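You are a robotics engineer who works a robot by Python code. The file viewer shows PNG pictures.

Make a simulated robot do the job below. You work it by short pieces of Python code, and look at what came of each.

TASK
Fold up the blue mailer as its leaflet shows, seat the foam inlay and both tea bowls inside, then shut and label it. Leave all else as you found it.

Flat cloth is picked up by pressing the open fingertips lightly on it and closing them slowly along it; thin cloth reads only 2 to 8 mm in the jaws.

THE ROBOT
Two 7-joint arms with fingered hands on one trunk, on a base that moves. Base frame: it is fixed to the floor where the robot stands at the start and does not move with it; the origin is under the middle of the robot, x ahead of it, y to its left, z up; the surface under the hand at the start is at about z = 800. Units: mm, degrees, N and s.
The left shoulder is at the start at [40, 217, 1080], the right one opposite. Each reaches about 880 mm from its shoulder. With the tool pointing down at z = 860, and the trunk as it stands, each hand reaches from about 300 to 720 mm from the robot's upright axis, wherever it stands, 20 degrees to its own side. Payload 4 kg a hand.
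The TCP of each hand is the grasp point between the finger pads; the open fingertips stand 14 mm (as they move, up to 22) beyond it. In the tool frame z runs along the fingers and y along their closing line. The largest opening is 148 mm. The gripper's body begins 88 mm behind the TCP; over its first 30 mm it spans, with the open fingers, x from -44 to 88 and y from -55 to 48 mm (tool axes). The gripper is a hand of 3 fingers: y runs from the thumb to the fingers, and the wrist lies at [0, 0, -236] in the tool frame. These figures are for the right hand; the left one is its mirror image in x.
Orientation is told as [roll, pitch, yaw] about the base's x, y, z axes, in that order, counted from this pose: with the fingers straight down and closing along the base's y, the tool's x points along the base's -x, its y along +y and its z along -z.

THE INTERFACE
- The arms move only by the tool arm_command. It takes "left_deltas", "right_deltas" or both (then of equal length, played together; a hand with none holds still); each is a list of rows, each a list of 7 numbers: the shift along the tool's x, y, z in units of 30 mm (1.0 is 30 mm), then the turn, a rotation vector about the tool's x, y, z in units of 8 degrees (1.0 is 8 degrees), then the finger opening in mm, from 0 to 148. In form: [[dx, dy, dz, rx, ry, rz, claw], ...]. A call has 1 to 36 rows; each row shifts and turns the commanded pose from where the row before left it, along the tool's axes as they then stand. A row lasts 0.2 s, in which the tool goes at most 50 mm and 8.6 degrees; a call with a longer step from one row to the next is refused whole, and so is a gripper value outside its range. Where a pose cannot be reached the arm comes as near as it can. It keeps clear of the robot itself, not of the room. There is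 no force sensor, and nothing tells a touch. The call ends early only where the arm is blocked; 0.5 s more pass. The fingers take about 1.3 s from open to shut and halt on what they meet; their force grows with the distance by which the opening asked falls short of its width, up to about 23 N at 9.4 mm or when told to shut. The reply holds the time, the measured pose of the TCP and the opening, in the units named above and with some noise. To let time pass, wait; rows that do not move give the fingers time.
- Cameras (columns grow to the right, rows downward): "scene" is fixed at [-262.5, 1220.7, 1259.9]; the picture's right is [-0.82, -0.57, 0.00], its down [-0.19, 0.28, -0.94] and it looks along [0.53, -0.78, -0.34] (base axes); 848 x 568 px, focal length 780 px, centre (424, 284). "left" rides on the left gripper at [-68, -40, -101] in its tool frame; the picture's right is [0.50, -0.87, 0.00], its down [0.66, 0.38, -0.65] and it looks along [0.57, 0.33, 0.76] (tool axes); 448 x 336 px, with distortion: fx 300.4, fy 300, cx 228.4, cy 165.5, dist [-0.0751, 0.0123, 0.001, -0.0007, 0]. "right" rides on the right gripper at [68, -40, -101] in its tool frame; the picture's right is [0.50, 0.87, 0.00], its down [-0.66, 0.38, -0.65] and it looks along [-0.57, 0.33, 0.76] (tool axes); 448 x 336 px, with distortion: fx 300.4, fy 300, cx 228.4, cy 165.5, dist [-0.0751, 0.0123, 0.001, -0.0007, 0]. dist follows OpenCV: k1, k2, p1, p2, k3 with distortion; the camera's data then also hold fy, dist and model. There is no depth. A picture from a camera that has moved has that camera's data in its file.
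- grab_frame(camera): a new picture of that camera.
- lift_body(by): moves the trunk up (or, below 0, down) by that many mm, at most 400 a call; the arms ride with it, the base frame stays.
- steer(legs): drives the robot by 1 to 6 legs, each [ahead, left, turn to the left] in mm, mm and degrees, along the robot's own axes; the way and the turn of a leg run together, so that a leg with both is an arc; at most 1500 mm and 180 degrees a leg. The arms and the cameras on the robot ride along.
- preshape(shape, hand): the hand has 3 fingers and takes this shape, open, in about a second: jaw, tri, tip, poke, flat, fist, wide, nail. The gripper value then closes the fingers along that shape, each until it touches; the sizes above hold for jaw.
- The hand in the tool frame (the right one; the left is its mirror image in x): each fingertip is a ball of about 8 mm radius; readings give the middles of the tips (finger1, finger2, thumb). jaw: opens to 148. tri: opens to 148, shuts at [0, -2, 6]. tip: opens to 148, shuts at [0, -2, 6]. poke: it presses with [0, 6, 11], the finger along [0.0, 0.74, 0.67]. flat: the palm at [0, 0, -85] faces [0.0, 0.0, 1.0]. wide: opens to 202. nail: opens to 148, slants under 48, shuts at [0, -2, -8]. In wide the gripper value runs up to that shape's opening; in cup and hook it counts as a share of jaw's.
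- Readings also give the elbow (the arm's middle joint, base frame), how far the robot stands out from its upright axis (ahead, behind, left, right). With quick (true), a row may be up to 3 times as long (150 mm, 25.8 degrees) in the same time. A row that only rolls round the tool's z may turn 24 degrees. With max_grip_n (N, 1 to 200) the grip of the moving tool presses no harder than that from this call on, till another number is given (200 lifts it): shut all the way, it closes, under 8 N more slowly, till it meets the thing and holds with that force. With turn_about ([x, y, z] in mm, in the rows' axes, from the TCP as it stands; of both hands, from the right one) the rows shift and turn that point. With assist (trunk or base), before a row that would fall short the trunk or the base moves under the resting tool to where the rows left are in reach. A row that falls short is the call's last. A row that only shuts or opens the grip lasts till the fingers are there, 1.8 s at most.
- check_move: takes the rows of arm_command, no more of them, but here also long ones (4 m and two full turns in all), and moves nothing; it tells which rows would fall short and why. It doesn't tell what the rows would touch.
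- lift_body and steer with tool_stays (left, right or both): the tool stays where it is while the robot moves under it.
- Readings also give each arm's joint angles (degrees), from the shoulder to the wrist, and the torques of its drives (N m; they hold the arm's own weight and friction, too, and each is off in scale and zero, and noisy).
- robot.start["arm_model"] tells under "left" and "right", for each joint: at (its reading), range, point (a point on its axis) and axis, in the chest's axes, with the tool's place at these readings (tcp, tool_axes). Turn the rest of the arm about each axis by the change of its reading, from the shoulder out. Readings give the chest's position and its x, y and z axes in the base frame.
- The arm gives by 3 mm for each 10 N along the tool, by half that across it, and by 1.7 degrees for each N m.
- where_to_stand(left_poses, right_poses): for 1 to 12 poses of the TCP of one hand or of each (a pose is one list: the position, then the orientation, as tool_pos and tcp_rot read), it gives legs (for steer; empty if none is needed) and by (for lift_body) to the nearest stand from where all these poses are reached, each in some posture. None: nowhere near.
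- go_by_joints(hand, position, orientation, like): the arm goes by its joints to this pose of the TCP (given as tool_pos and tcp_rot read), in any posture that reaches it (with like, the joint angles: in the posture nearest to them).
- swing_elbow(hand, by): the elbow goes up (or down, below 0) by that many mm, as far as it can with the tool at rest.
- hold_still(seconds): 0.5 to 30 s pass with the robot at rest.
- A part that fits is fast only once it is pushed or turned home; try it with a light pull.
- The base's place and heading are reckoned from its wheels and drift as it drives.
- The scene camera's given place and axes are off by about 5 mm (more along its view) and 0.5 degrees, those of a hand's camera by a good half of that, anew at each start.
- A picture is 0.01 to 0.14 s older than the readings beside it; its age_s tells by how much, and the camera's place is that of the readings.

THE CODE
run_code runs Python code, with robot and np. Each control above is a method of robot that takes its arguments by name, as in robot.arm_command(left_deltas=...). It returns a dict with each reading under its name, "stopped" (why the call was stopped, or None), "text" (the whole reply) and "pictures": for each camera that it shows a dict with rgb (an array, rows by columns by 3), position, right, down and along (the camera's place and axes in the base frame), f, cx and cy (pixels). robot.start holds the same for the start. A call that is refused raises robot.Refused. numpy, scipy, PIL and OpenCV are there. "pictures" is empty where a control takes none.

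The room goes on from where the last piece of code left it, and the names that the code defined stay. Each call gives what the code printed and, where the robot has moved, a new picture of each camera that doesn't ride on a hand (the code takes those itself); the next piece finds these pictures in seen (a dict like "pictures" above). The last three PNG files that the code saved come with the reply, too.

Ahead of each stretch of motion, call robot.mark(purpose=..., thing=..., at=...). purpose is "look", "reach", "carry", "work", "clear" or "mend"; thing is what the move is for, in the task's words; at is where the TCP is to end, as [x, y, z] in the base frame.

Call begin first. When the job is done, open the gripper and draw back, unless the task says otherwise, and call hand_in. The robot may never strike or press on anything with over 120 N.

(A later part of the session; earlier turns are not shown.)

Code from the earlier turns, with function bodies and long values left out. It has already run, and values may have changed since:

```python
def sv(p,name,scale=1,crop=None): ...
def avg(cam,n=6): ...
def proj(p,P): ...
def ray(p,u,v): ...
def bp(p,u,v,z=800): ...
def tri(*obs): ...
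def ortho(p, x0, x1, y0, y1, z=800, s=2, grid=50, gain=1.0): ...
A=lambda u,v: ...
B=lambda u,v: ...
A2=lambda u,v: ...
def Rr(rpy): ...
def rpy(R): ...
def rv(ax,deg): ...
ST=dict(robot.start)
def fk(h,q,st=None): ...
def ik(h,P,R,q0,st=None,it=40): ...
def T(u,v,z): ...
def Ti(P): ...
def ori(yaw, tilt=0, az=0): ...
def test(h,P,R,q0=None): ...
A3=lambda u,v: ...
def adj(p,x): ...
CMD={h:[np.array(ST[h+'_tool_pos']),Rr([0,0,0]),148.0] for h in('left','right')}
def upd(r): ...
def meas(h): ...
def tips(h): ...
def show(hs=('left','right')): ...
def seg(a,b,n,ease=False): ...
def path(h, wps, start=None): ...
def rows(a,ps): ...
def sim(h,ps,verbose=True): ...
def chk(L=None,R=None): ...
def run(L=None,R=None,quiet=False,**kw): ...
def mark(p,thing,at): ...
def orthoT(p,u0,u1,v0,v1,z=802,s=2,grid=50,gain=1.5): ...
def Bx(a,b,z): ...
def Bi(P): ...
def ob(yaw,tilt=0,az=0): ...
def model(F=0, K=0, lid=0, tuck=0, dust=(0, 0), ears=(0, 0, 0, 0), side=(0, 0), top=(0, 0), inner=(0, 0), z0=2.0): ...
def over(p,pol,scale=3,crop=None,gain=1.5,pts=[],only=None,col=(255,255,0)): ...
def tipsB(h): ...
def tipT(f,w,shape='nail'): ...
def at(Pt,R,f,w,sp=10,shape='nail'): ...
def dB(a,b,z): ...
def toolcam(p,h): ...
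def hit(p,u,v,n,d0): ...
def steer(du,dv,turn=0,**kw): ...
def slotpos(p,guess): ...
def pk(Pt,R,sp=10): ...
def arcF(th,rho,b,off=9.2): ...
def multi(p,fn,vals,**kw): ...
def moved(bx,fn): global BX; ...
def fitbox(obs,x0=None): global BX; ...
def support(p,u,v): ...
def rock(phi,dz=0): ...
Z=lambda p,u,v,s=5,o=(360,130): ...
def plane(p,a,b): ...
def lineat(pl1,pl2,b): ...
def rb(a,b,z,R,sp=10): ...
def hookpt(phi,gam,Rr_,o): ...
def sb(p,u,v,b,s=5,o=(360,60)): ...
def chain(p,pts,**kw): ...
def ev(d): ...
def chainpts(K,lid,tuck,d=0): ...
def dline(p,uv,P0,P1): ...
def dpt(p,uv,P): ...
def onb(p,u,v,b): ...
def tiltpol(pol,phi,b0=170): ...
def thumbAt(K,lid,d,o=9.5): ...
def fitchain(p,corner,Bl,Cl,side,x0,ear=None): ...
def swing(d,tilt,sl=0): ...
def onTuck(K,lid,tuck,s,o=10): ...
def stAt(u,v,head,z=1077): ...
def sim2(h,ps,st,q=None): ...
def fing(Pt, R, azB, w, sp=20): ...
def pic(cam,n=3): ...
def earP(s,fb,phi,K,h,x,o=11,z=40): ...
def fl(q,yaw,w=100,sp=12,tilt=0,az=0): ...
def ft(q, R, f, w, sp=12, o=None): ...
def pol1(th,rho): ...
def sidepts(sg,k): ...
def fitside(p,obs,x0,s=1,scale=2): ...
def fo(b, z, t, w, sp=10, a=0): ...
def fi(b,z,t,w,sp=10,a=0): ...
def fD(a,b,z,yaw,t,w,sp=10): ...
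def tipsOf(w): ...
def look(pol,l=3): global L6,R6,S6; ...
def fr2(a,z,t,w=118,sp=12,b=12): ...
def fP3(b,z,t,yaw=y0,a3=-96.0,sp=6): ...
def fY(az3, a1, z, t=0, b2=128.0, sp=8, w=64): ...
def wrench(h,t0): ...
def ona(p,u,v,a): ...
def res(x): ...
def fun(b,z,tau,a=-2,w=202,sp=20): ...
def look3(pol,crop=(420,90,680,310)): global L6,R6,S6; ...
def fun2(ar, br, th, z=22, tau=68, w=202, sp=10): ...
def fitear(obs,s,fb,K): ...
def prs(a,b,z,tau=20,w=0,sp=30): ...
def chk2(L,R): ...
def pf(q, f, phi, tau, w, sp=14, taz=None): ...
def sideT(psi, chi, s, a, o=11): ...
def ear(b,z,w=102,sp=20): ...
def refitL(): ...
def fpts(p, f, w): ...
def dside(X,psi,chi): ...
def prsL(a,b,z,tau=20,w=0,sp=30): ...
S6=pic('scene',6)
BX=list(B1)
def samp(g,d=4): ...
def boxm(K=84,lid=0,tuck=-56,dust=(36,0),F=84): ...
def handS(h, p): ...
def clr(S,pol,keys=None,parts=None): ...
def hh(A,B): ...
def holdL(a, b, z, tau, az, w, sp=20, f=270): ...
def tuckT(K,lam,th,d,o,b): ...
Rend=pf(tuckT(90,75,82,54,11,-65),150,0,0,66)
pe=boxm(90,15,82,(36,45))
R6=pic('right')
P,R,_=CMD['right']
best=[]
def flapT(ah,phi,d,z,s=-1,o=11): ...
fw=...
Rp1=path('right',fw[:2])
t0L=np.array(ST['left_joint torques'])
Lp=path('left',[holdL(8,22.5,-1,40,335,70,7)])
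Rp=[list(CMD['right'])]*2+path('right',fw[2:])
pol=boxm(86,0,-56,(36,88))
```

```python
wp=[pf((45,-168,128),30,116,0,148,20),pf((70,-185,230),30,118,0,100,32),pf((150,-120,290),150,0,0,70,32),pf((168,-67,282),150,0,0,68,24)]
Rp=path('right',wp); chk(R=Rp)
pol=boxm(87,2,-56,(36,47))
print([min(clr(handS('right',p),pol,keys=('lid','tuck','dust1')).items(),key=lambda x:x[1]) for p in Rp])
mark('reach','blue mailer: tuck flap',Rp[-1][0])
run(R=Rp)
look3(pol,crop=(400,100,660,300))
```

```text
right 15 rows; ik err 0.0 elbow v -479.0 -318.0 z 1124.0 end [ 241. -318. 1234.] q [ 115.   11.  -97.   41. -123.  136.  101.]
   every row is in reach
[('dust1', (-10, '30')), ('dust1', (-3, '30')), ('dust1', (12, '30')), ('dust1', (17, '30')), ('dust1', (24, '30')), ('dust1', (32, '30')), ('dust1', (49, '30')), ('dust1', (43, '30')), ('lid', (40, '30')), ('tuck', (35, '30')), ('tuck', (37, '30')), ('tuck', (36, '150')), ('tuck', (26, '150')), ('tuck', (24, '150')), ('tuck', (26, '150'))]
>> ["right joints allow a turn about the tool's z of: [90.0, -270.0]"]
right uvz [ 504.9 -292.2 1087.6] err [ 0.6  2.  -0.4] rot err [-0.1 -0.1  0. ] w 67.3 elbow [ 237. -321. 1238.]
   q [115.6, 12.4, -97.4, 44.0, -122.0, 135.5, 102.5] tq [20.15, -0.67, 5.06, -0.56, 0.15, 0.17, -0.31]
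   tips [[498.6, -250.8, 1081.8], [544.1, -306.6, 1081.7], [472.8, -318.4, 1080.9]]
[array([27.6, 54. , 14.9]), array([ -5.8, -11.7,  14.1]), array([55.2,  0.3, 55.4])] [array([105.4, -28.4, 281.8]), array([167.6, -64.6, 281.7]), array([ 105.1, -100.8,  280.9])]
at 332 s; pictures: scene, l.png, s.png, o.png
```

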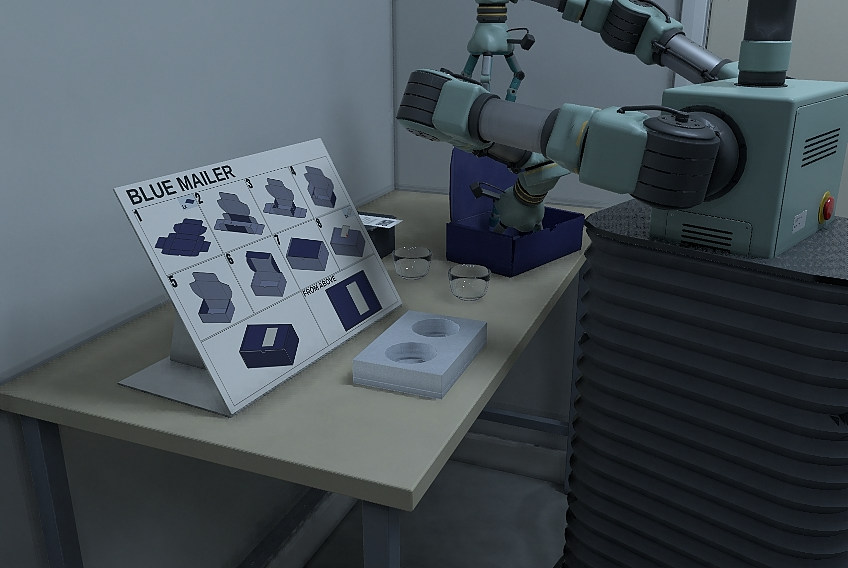

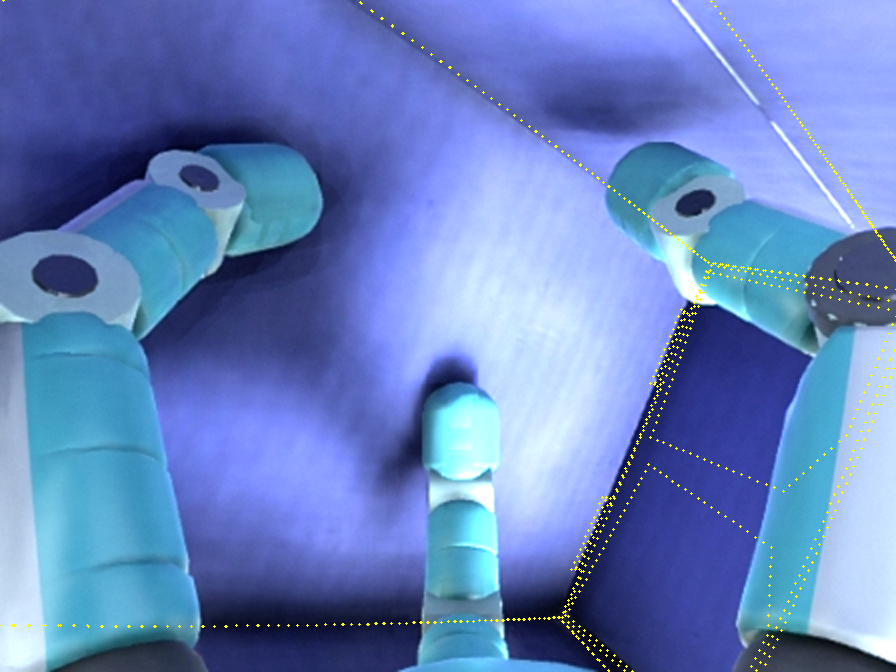

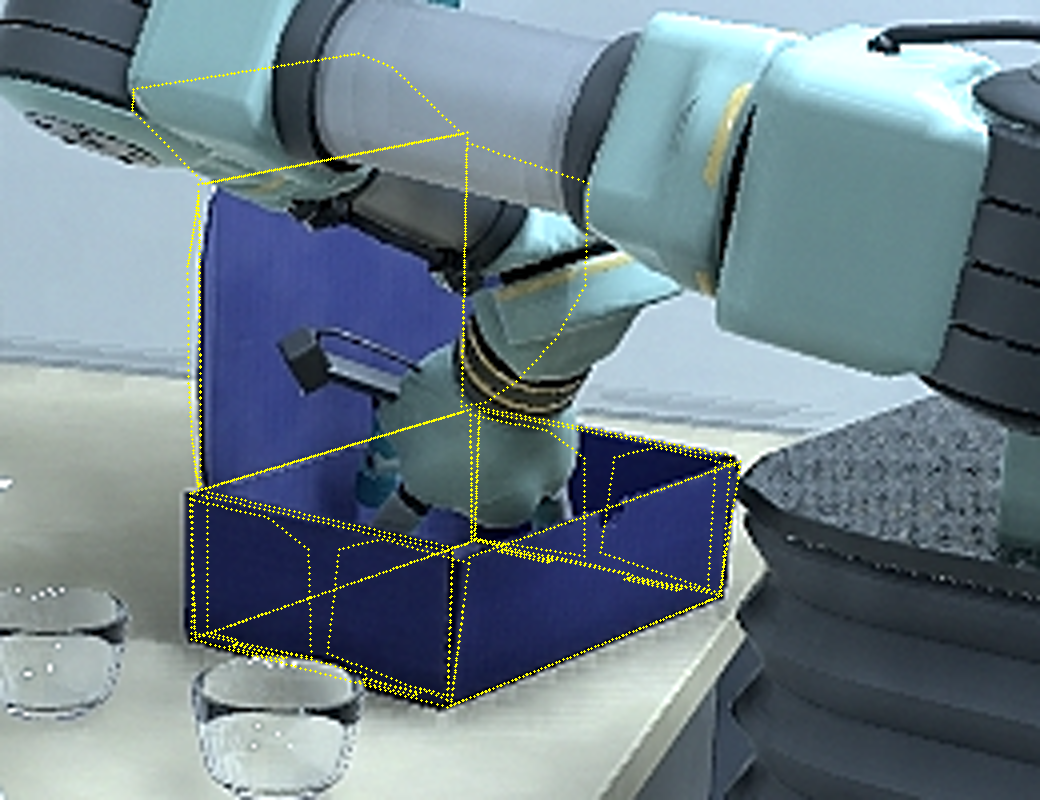

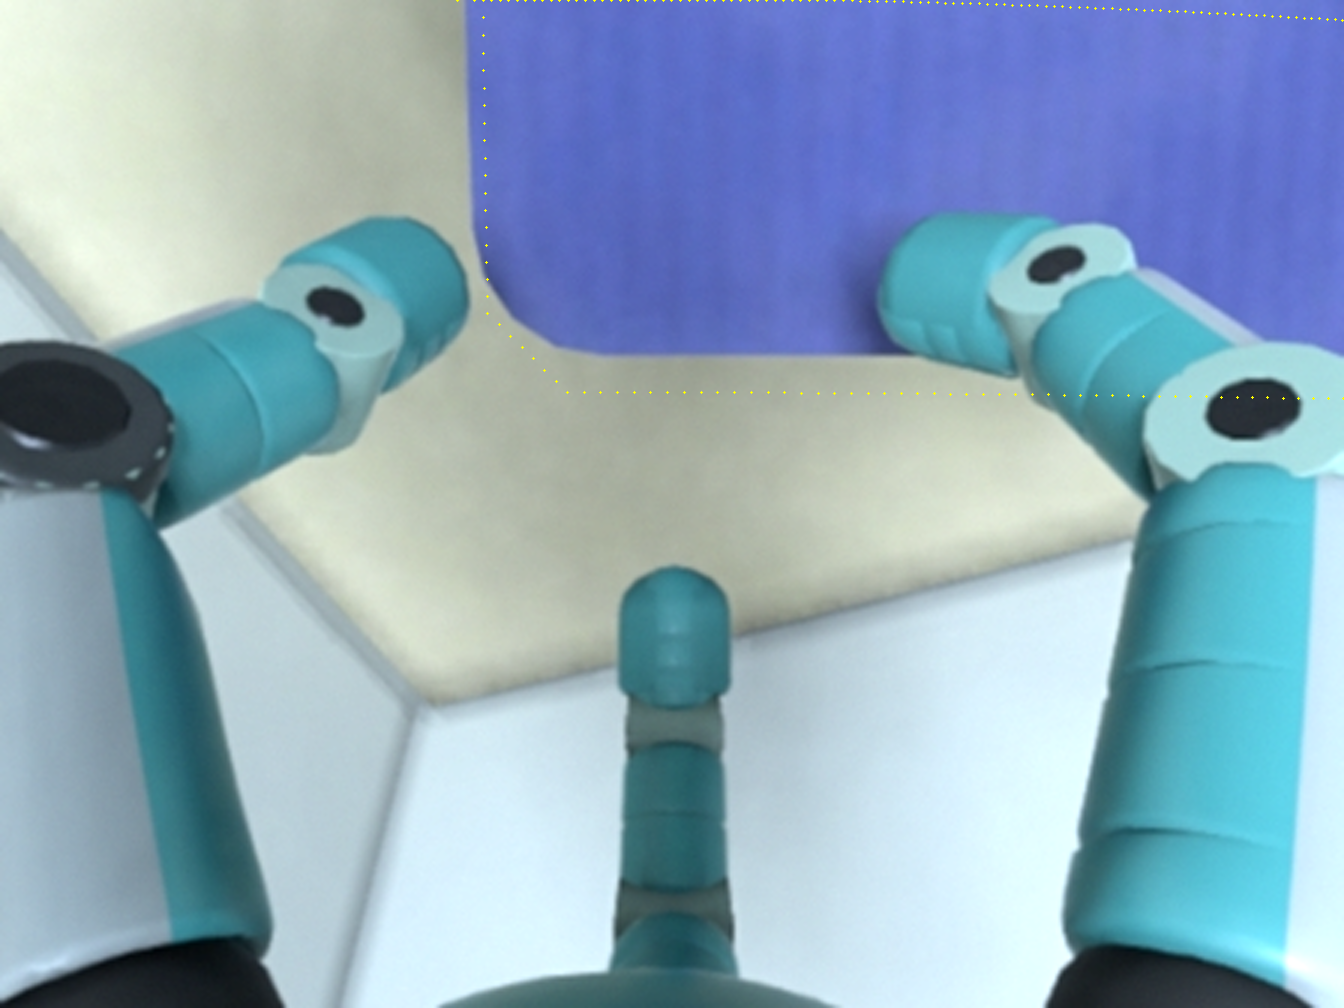

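```python
for lam,th in((86,-56),(88,-56),(86,-52),(86,-60)): print(lam,th,proj(R6,Bx(*tuckT(90,lam,th,68,-1.2,-60)))*3,tuckT(90,lam,th,68,0,0).round())
def hook(lam,th,b=-66):
    if lam-th>110: q=tuckT(90,lam,th,68,0,b)+[6,0,-17]
    else: q=tuckT(90,lam,th,53,11,b)
    return pf(q,150,0,0,68,10)
wp=[pf((141,-66,266),150,0,0,68,20),pf((136,-66,244),150,0,0,68,12),hook(86,-56),hook(80,-55),hook(75,-52),hook(75,-40),hook(75,-28)]
Rp=path('right',wp); chk(R=Rp); t0R=np.array(ST['right_joint torques'])
mark('work','blue mailer: tuck flap',Rp[-1][0])
run(R=Rp); print(wrench('left',t0L))
pol=boxm(90,15,-28,(36,47))
look3(pol,crop=(400,60,660,300))
```

```text
86 -56 [721.95161963 302.94290082] [120.   0. 261.]
88 -56 [720.58658485 333.20012227] [126.   0. 259.]
86 -52 [723.19114816 296.40129718] [117.   0. 264.]
86 -60 [720.7948069  307.07719448] [123.   0. 257.]
right 15 rows; ik err 0.3 elbow v -405.0 -339.0 z 1209.0 end [ 186. -405. 1216.] q [ 113.   28.  -86.   85. -121.  135.  130.]
   every row is in reach
>> ["right joints allow a turn about the tool's z of: [60.0, -310.0]"]
right uvz [ 404.5 -254.9 1068.2] err [-0.3  0.7 -1.2] rot err [-0.1  0.   0. ] w 67.1 elbow [ 186. -406. 1215.]
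   q [112.7, 28.1, -84.3, 85.6, -122.4, 136.9, 130.3] tq [19.39, -2.31, 7.23, -1.06, 0.57, 0.63, -0.37]
   tips [[398.2, -213.5, 1062.4], [444.2, -270.3, 1060.8], [372.4, -281.2, 1061.6]]
(array([ 1.9,  3.3, 29.3]), array([-0.04,  0.08, -0.4 ]))
[array([27.6, 53.8, 15. ]), array([ -5.9, -11.9,  14. ]), array([55.1, -0. , 55.4])] [array([ -1.7, -28.9, 262.4]), array([ 61.3, -65.8, 260.8]), array([  -2. , -101.3,  261.6])]
at 336 s; pictures: scene, l.png, s.png, o.png
```

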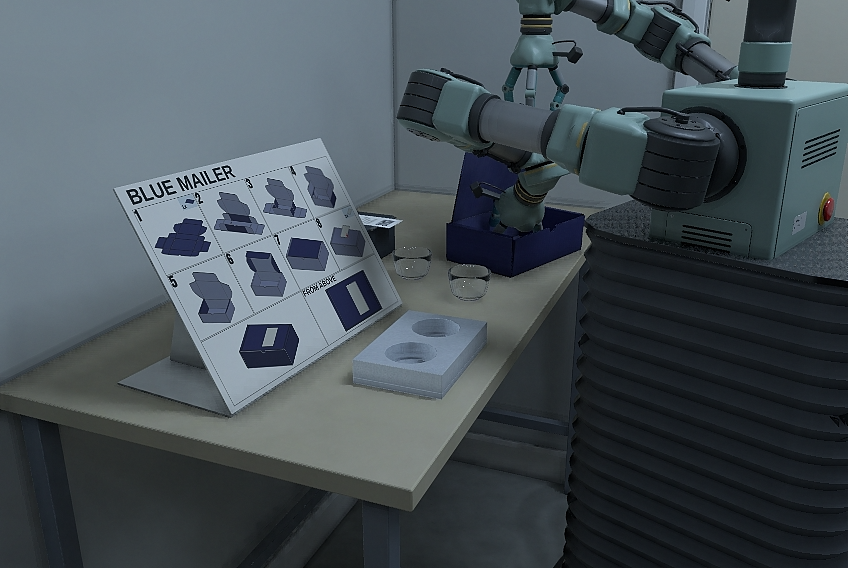

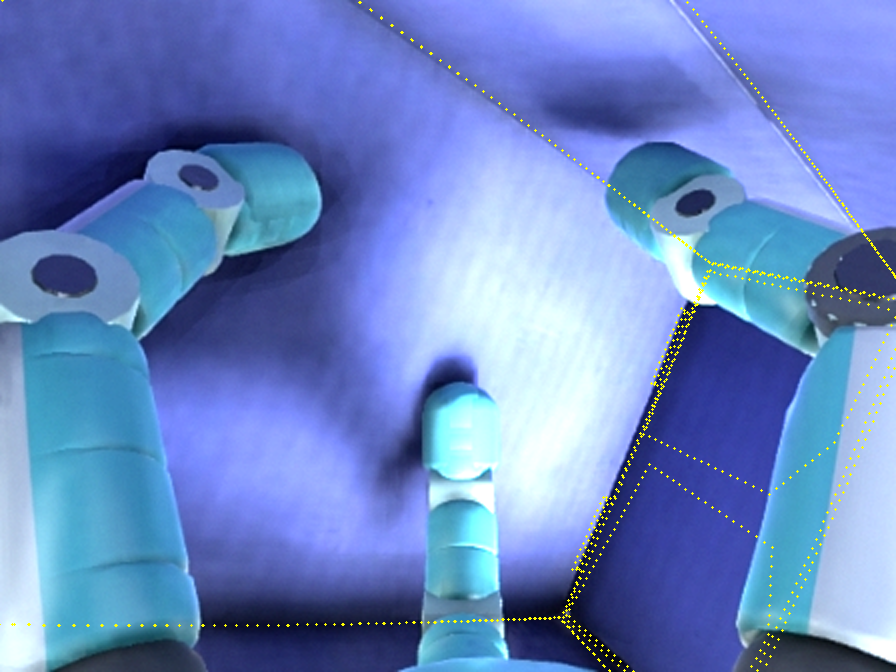

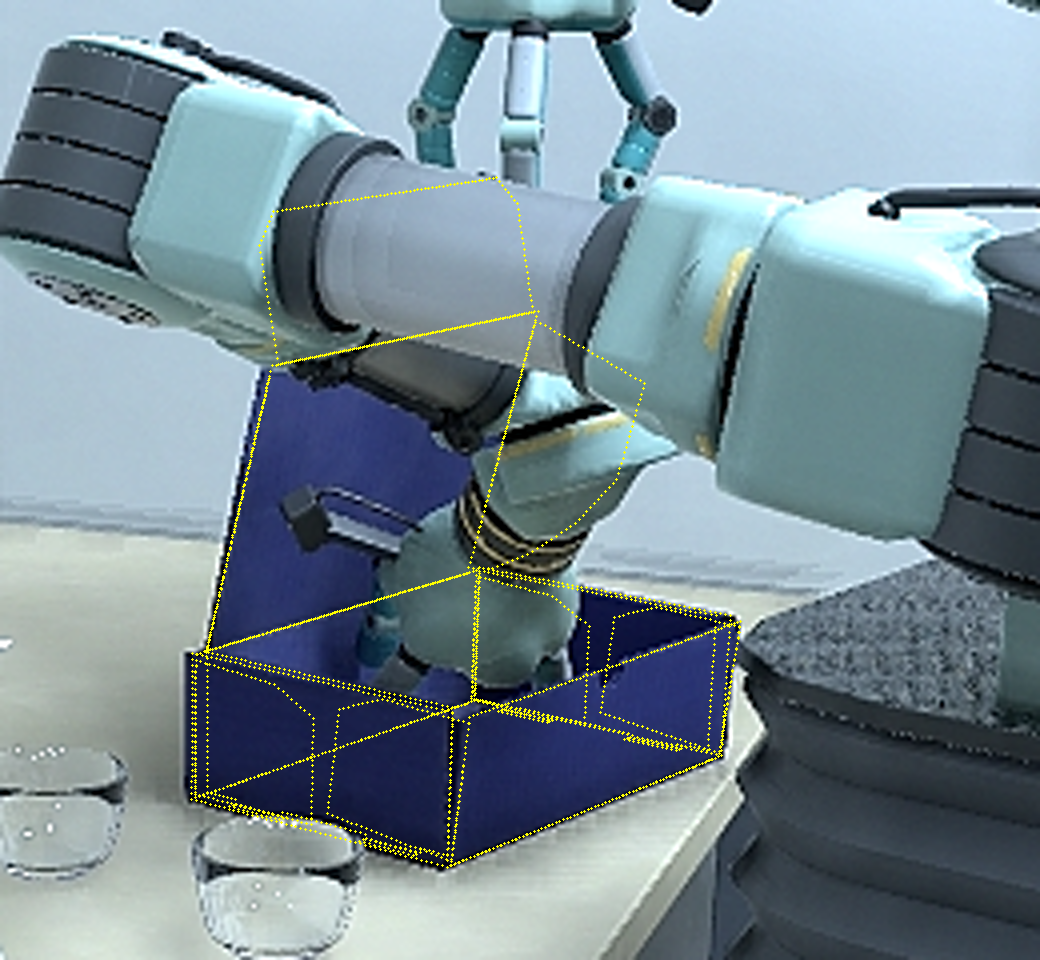

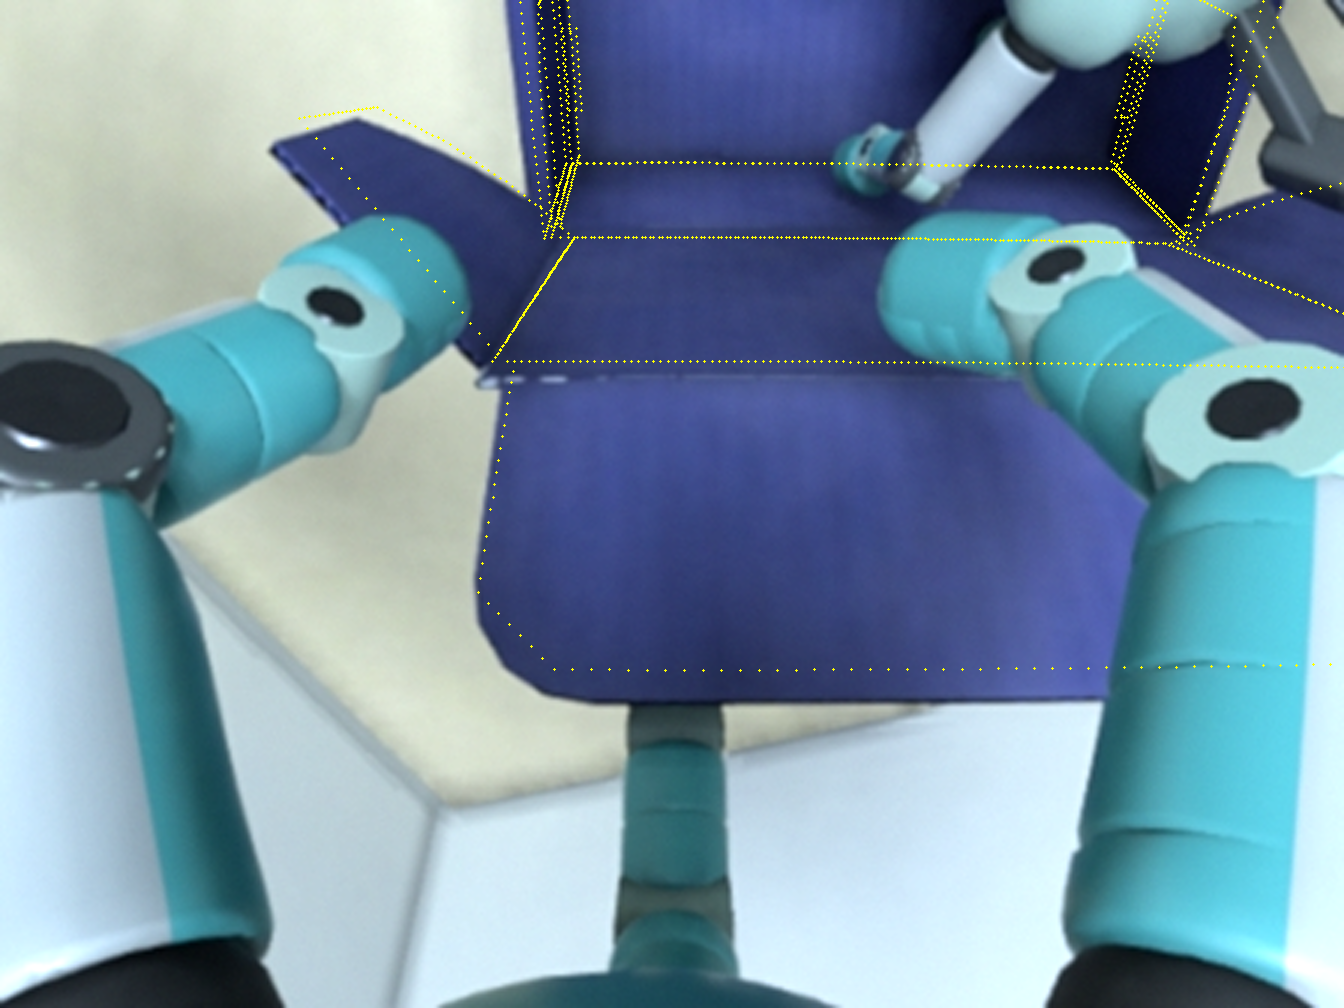

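```python
wp=[hook(76,th) for th in(-10,10,28,45,60,75,86)]
Rp=path('right',wp); chk(R=Rp); print([hh(handS('left',CMD['left']),handS('right',p)) for p in Rp[-3:]],Bi(Rp[-1][0]))
run(R=Rp); print(wrench('left',t0L))
pol=boxm(90,14,86,(36,43))
look3(pol,crop=(400,60,660,300))
```

```text
right 14 rows; ik err 0.2 elbow v -437.0 -405.0 z 1169.0 end [ 171. -437. 1169.] q [ 105.   34.  -76.  107. -122.  136.  147.]
   every row is in reach
[(51, 'body', '30'), (50, 'body', '30'), (48, 'body', '30')] [-54.92553762 -66.         222.4927079 ]
>> ["right joints allow a turn about the tool's z of: [40.0, -330.0]"]
right uvz [ 334.9 -229.6 1024.2] err [-0.4 -0.1  1.7] rot err [-0.3 -0.5 -0.1] w 66.6 elbow [ 174. -438. 1171.]
   q [104.9, 34.2, -75.8, 108.8, -121.7, 135.8, 148.6] tq [13.74, -1.71, 5.42, -0.19, 0.06, 0.19, -0.34]
   tips [[328.7, -188.2, 1018.3], [372.9, -244.3, 1019.4], [302.8, -255.9, 1017.4]]
(array([ 1.2,  2.4, 29. ]), array([-0.01, -0.08, -0.3 ]))
[array([25. , 54.2, 13. ]), array([ -7.1, -14. ,  12.7]), array([54. , -0.7, 54.7])] [array([-75.6, -29.7, 218.3]), array([-14.5, -66.6, 219.4]), array([ -76.1, -102.1,  217.4])]
at 340 s; pictures: scene, l.png, s.png, o.png
```

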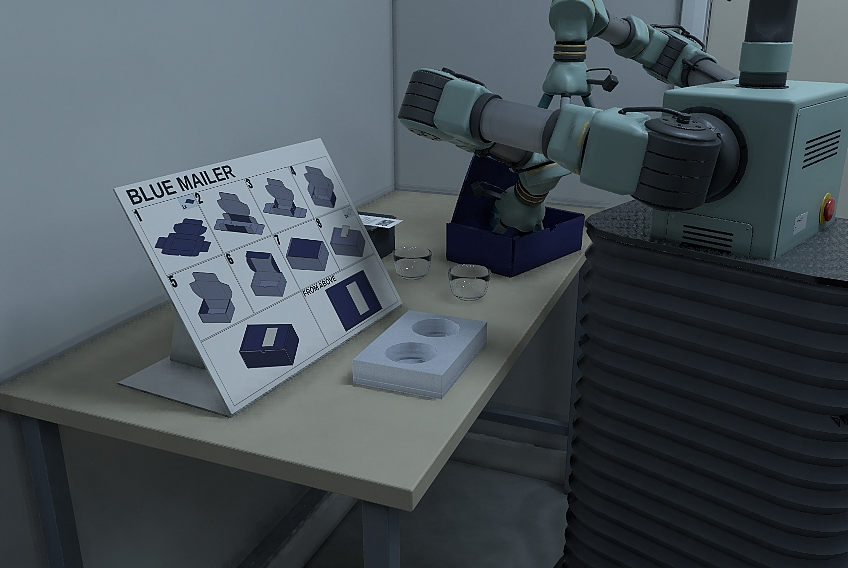

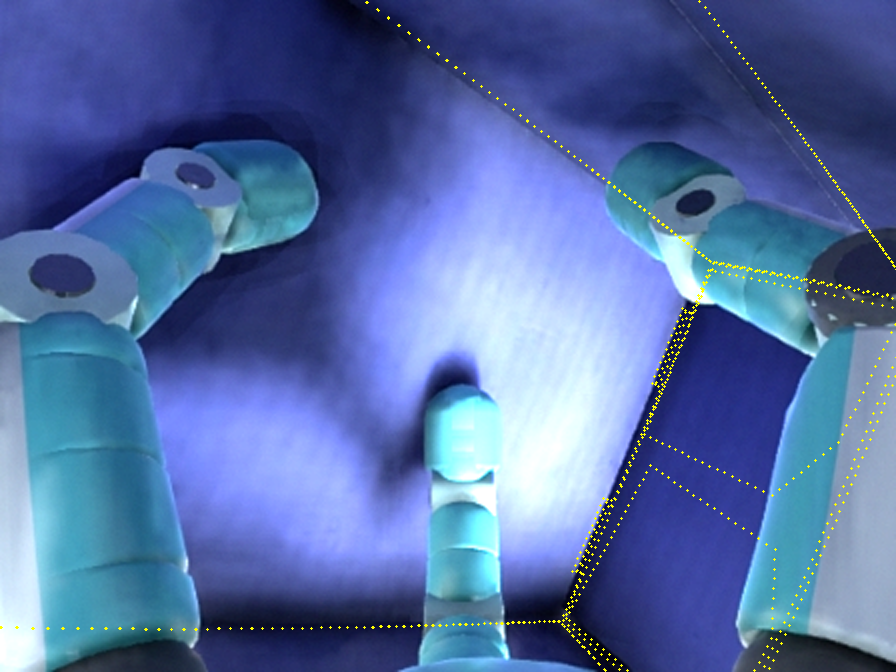

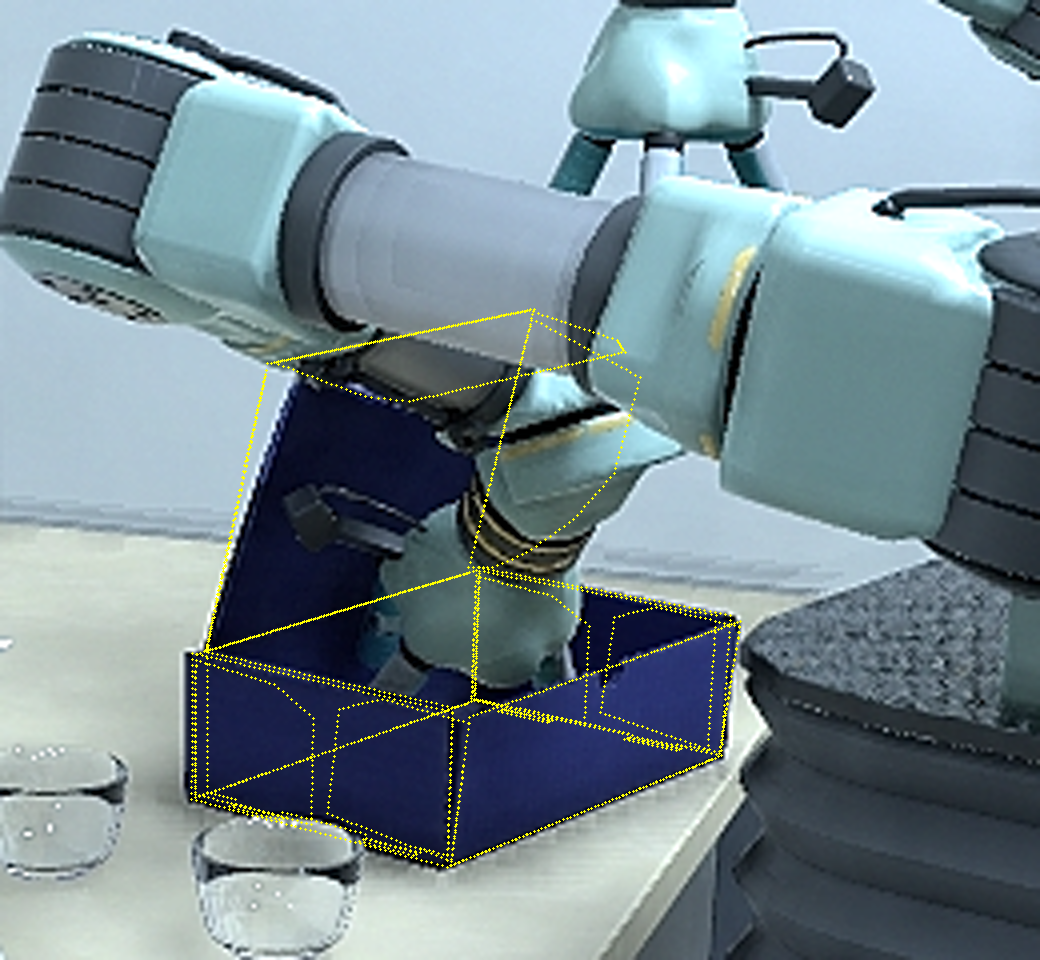

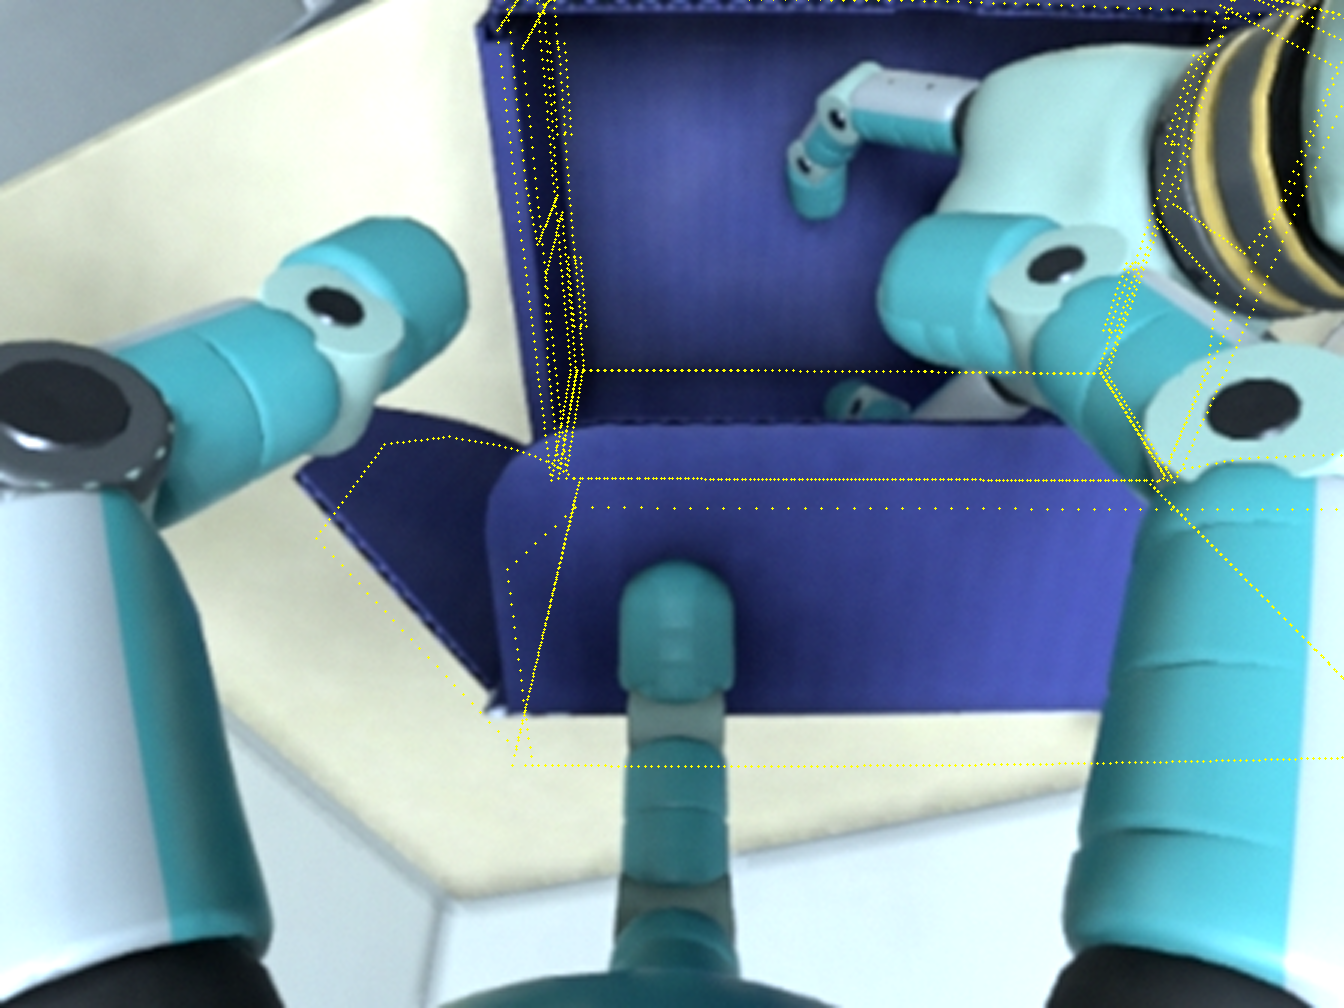

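```python
wp=[pf((-24,-66,210),150,0,0,68,8),pf((-30,-66,201),150,0,0,68,8),pf((-54,-67,205),150,0,0,68,12),pf((-58,-68,224),150,0,0,68,12)]
Rp=path('right',wp); chk(R=Rp); print([hh(handS('left',CMD['left']),handS('right',p)) for p in Rp[-4:]])
run(R=Rp,quiet=True)
pol=boxm(90,9,46,(36,43))
look3(pol,crop=(400,60,660,300))
```

```text
right 9 rows; ik err 0.2 elbow v -445.0 -438.0 z 1156.0 end [ 162. -443. 1169.] q [ 104.   36.  -72.  116. -119.  138.  154.]
   every row is in reach
[(38, 'body', '30'), (39, 'body', '30'), (42, 'body', '30'), (45, 'body', '30')]
>> ["right joints allow a turn about the tool's z of: [30.0, -330.0]"]
[array([25.6, 54.3, 12.8]), array([ -7.2, -14.2,  12.7]), array([53.9, -1. , 54.6])] [array([-118.2,  -29.6,  222.6]), array([-56. , -66. , 222.5]), array([-118.5, -102. ,  221.7])]
at 342 s; pictures: scene, l.png, s.png, o.png
```

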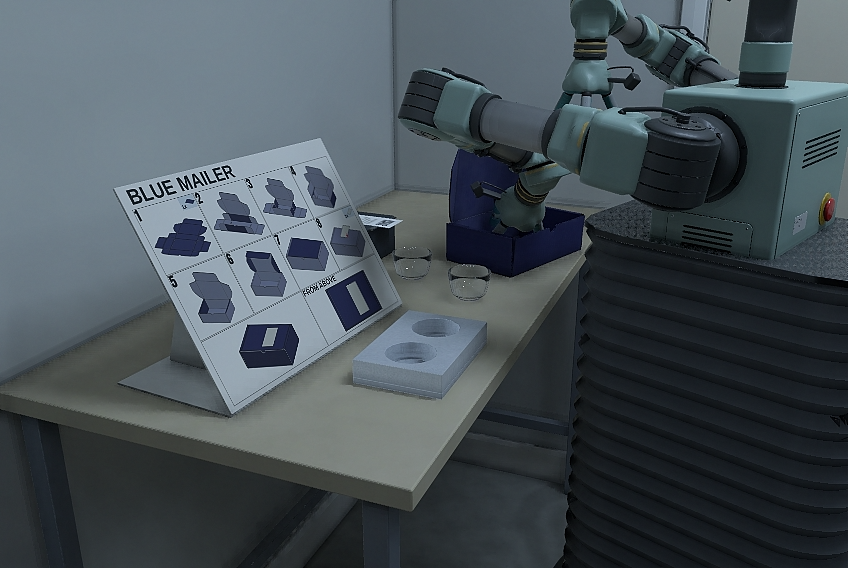

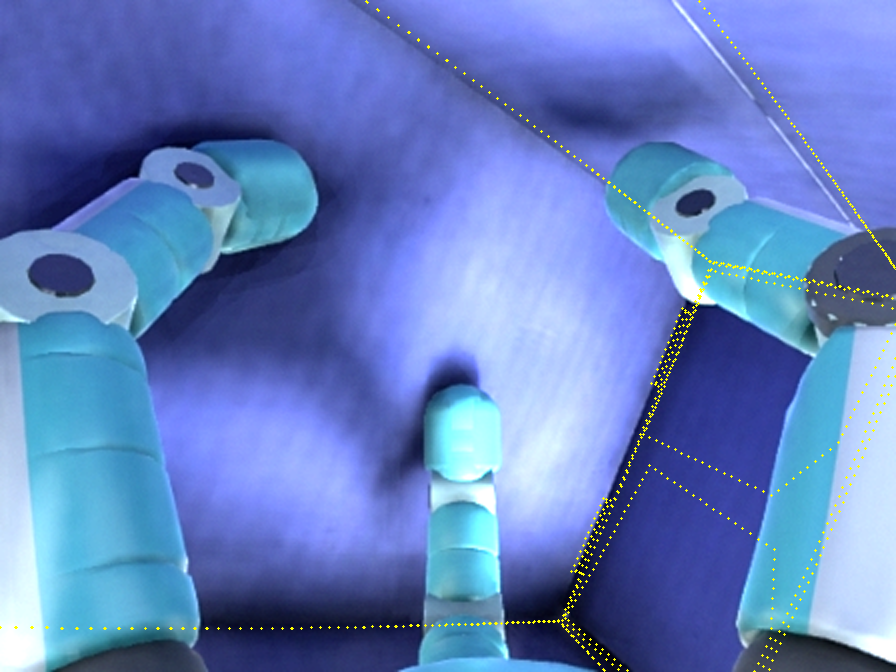

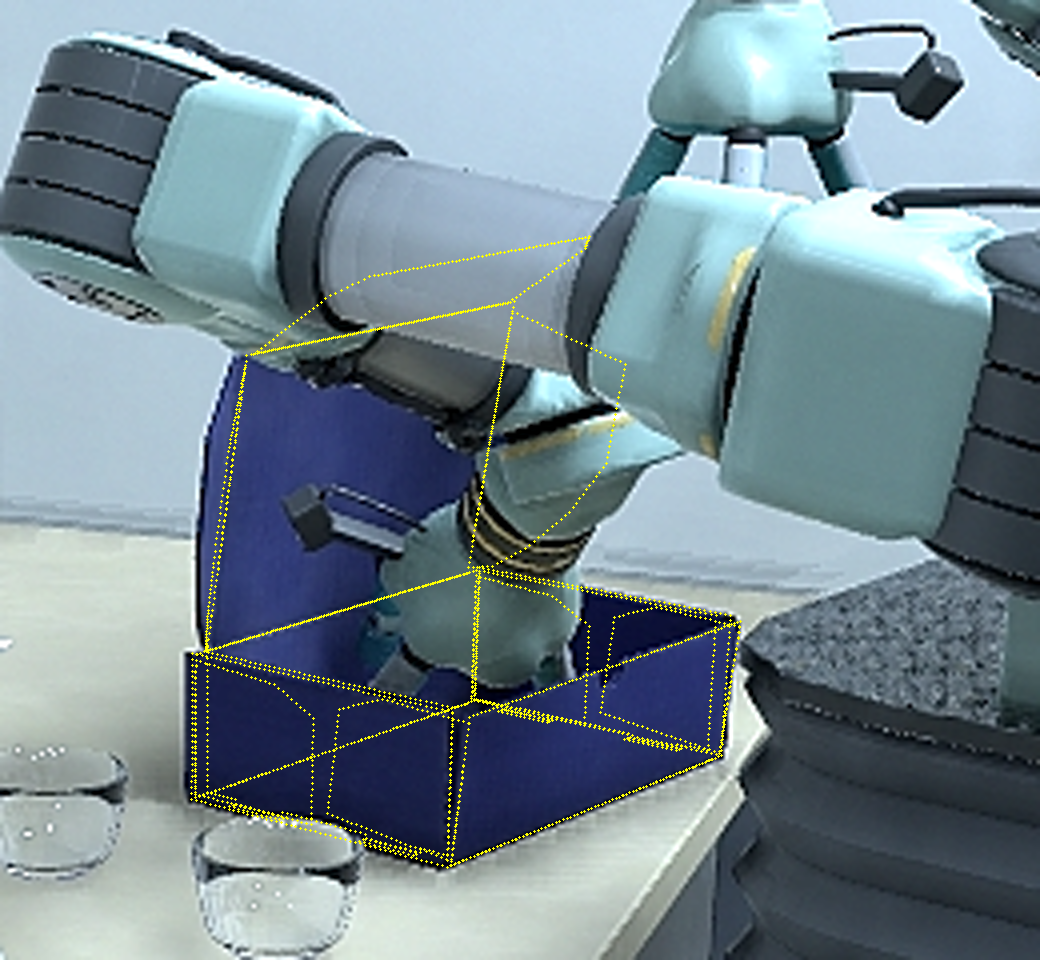

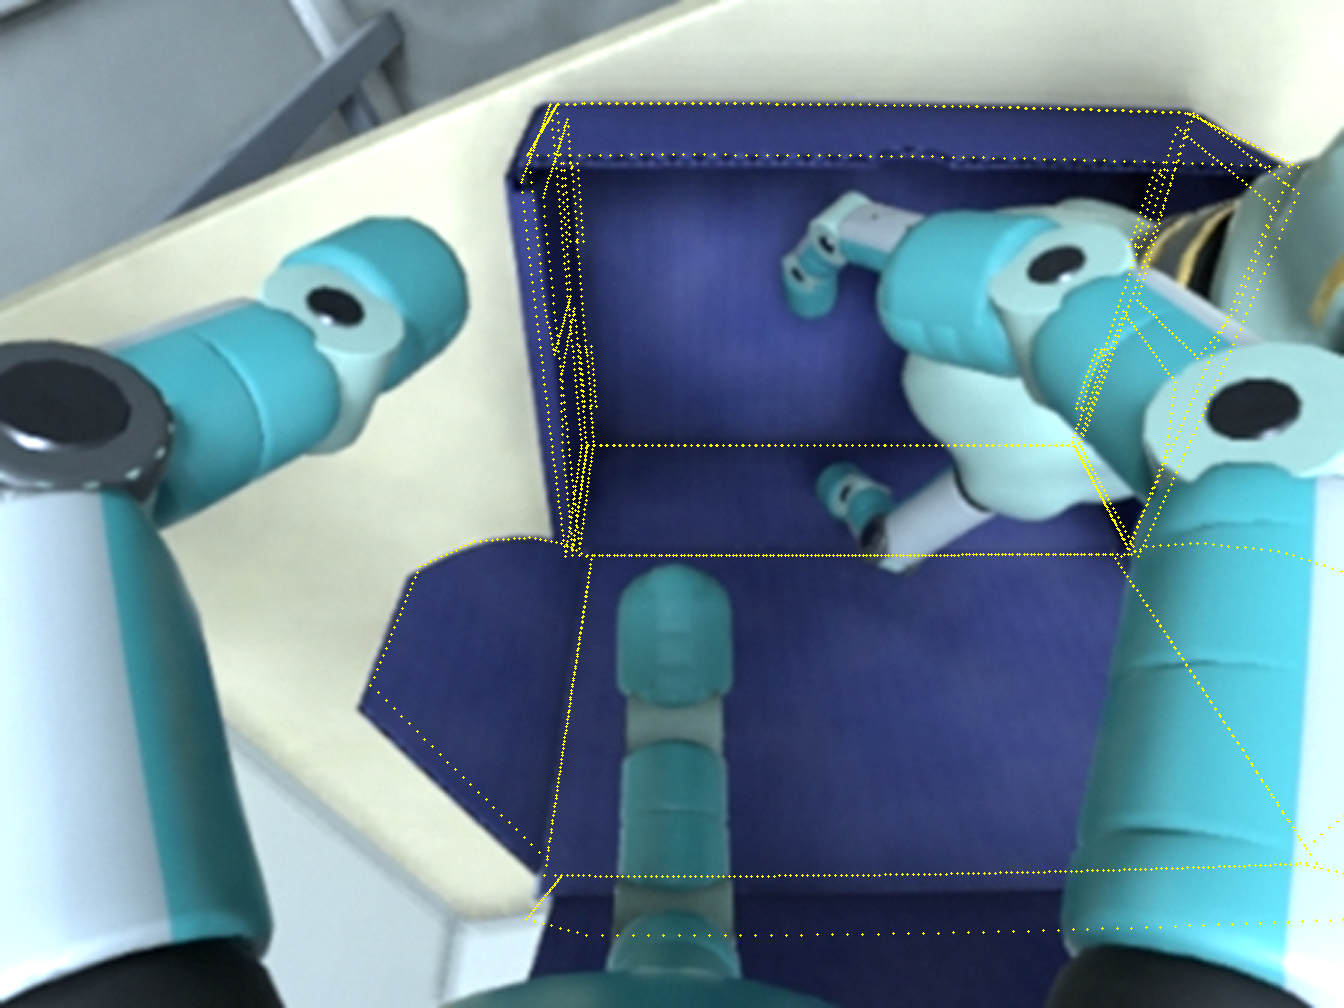

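```python
for th in (10,20,30,40,46):
    print(th,[(proj(R6,Bx(*tuckT(90,82,th,d,0,b)))*3).round() for d,b in((2,-104),(30,-104),(54,-104),(68,-60))],[(proj(S6,Bx(*tuckT(90,82,th,d,0,b)))).round() for d,b in((54,101),(68,87),(68,0),(68,-87))])
S7=pic('scene',6); sv(over(S7,{},scale=6,gain=2,crop=(430,60,600,200)),'s.png'); sv(over(R6,{},scale=6,gain=3,crop=(140,260,380,336)),'o.png')
```

```text
10 [array([550., 884.]), array([535., 974.]), array([ 519., 1069.]), array([ 725., 1135.])] [array([470., 121.]), array([477., 113.]), array([505., 109.]), array([532., 105.])]
20 [array([550., 883.]), array([534., 958.]), array([ 516., 1037.]), array([ 726., 1094.])] [array([473., 124.]), array([481., 116.]), array([510., 112.]), array([537., 107.])]
30 [array([550., 882.]), array([533., 938.]), array([514., 999.]), array([ 727., 1043.])] [array([477., 127.]), array([485., 120.]), array([514., 116.]), array([541., 111.])]
40 [array([550., 881.]), array([533., 916.]), array([514., 955.]), array([727., 983.])] [array([480., 131.]), array([489., 125.]), array([518., 120.]), array([544., 116.])]
46 [array([550., 880.]), array([533., 902.]), array([514., 927.]), array([727., 945.])] [array([481., 134.]), array([491., 129.]), array([520., 124.]), array([546., 119.])]
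at 342 s; pictures: s.png, o.png
```

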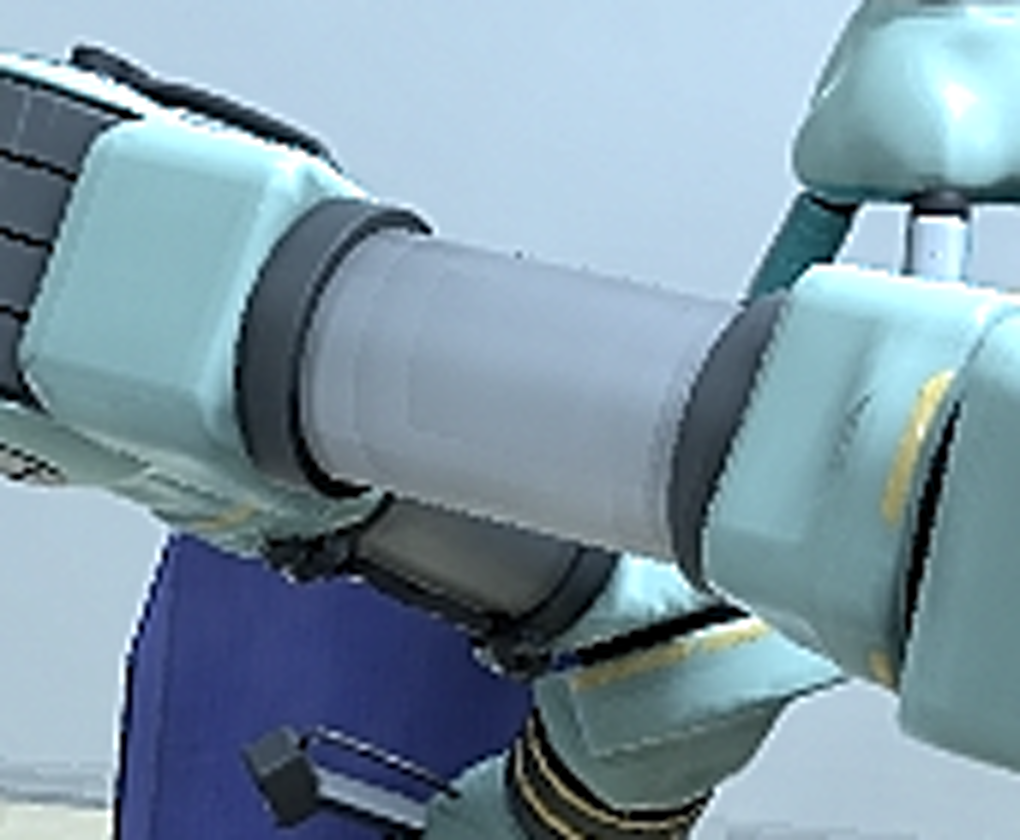

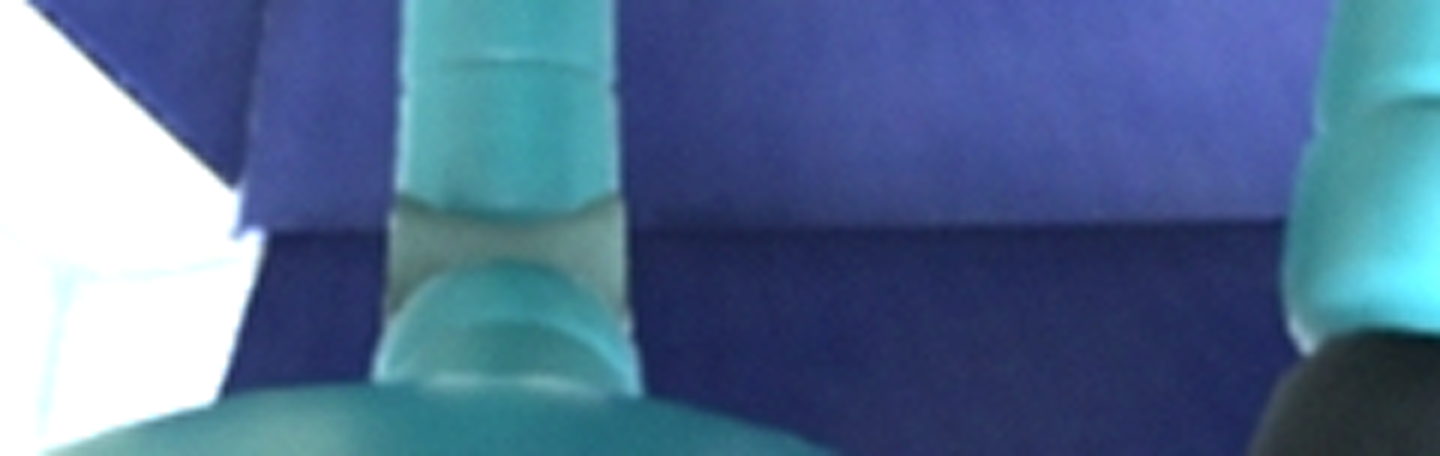

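```python
wp=[pf((-10,-68,246),150,0,0,68,24),pf((60,-68,252),150,0,0,68,18),pf((116,-68,250),150,0,0,68,14),pf((70,-75,268),150,0,0,68,20)]
Rp=path('right',wp); chk(R=Rp)
mark('work','blue mailer: lid back',wp[2][0])
run(R=Rp,quiet=True)
pol=boxm(84,-2,27,(28,43))
look3(pol,crop=(400,60,660,300))
```

```text
right 15 rows; ik err 0.0 elbow v -440.0 -380.0 z 1177.0 end [ 183. -403. 1219.] q [ 114.   28.  -87.   82. -122.  136.  126.]
   every row is in reach
>> ["right joints allow a turn about the tool's z of: [60.0, -300.0]"]
[array([25.6, 54.1, 12.8]), array([ -7.5, -14.2,  13. ]), array([53.7, -1.2, 54.7])] [array([  9.3, -36.5, 267.6]), array([ 71.5, -72.9, 267.5]), array([   9. , -108.9,  266.7])]
at 347 s; pictures: scene, l.png, s.png, o.png
```

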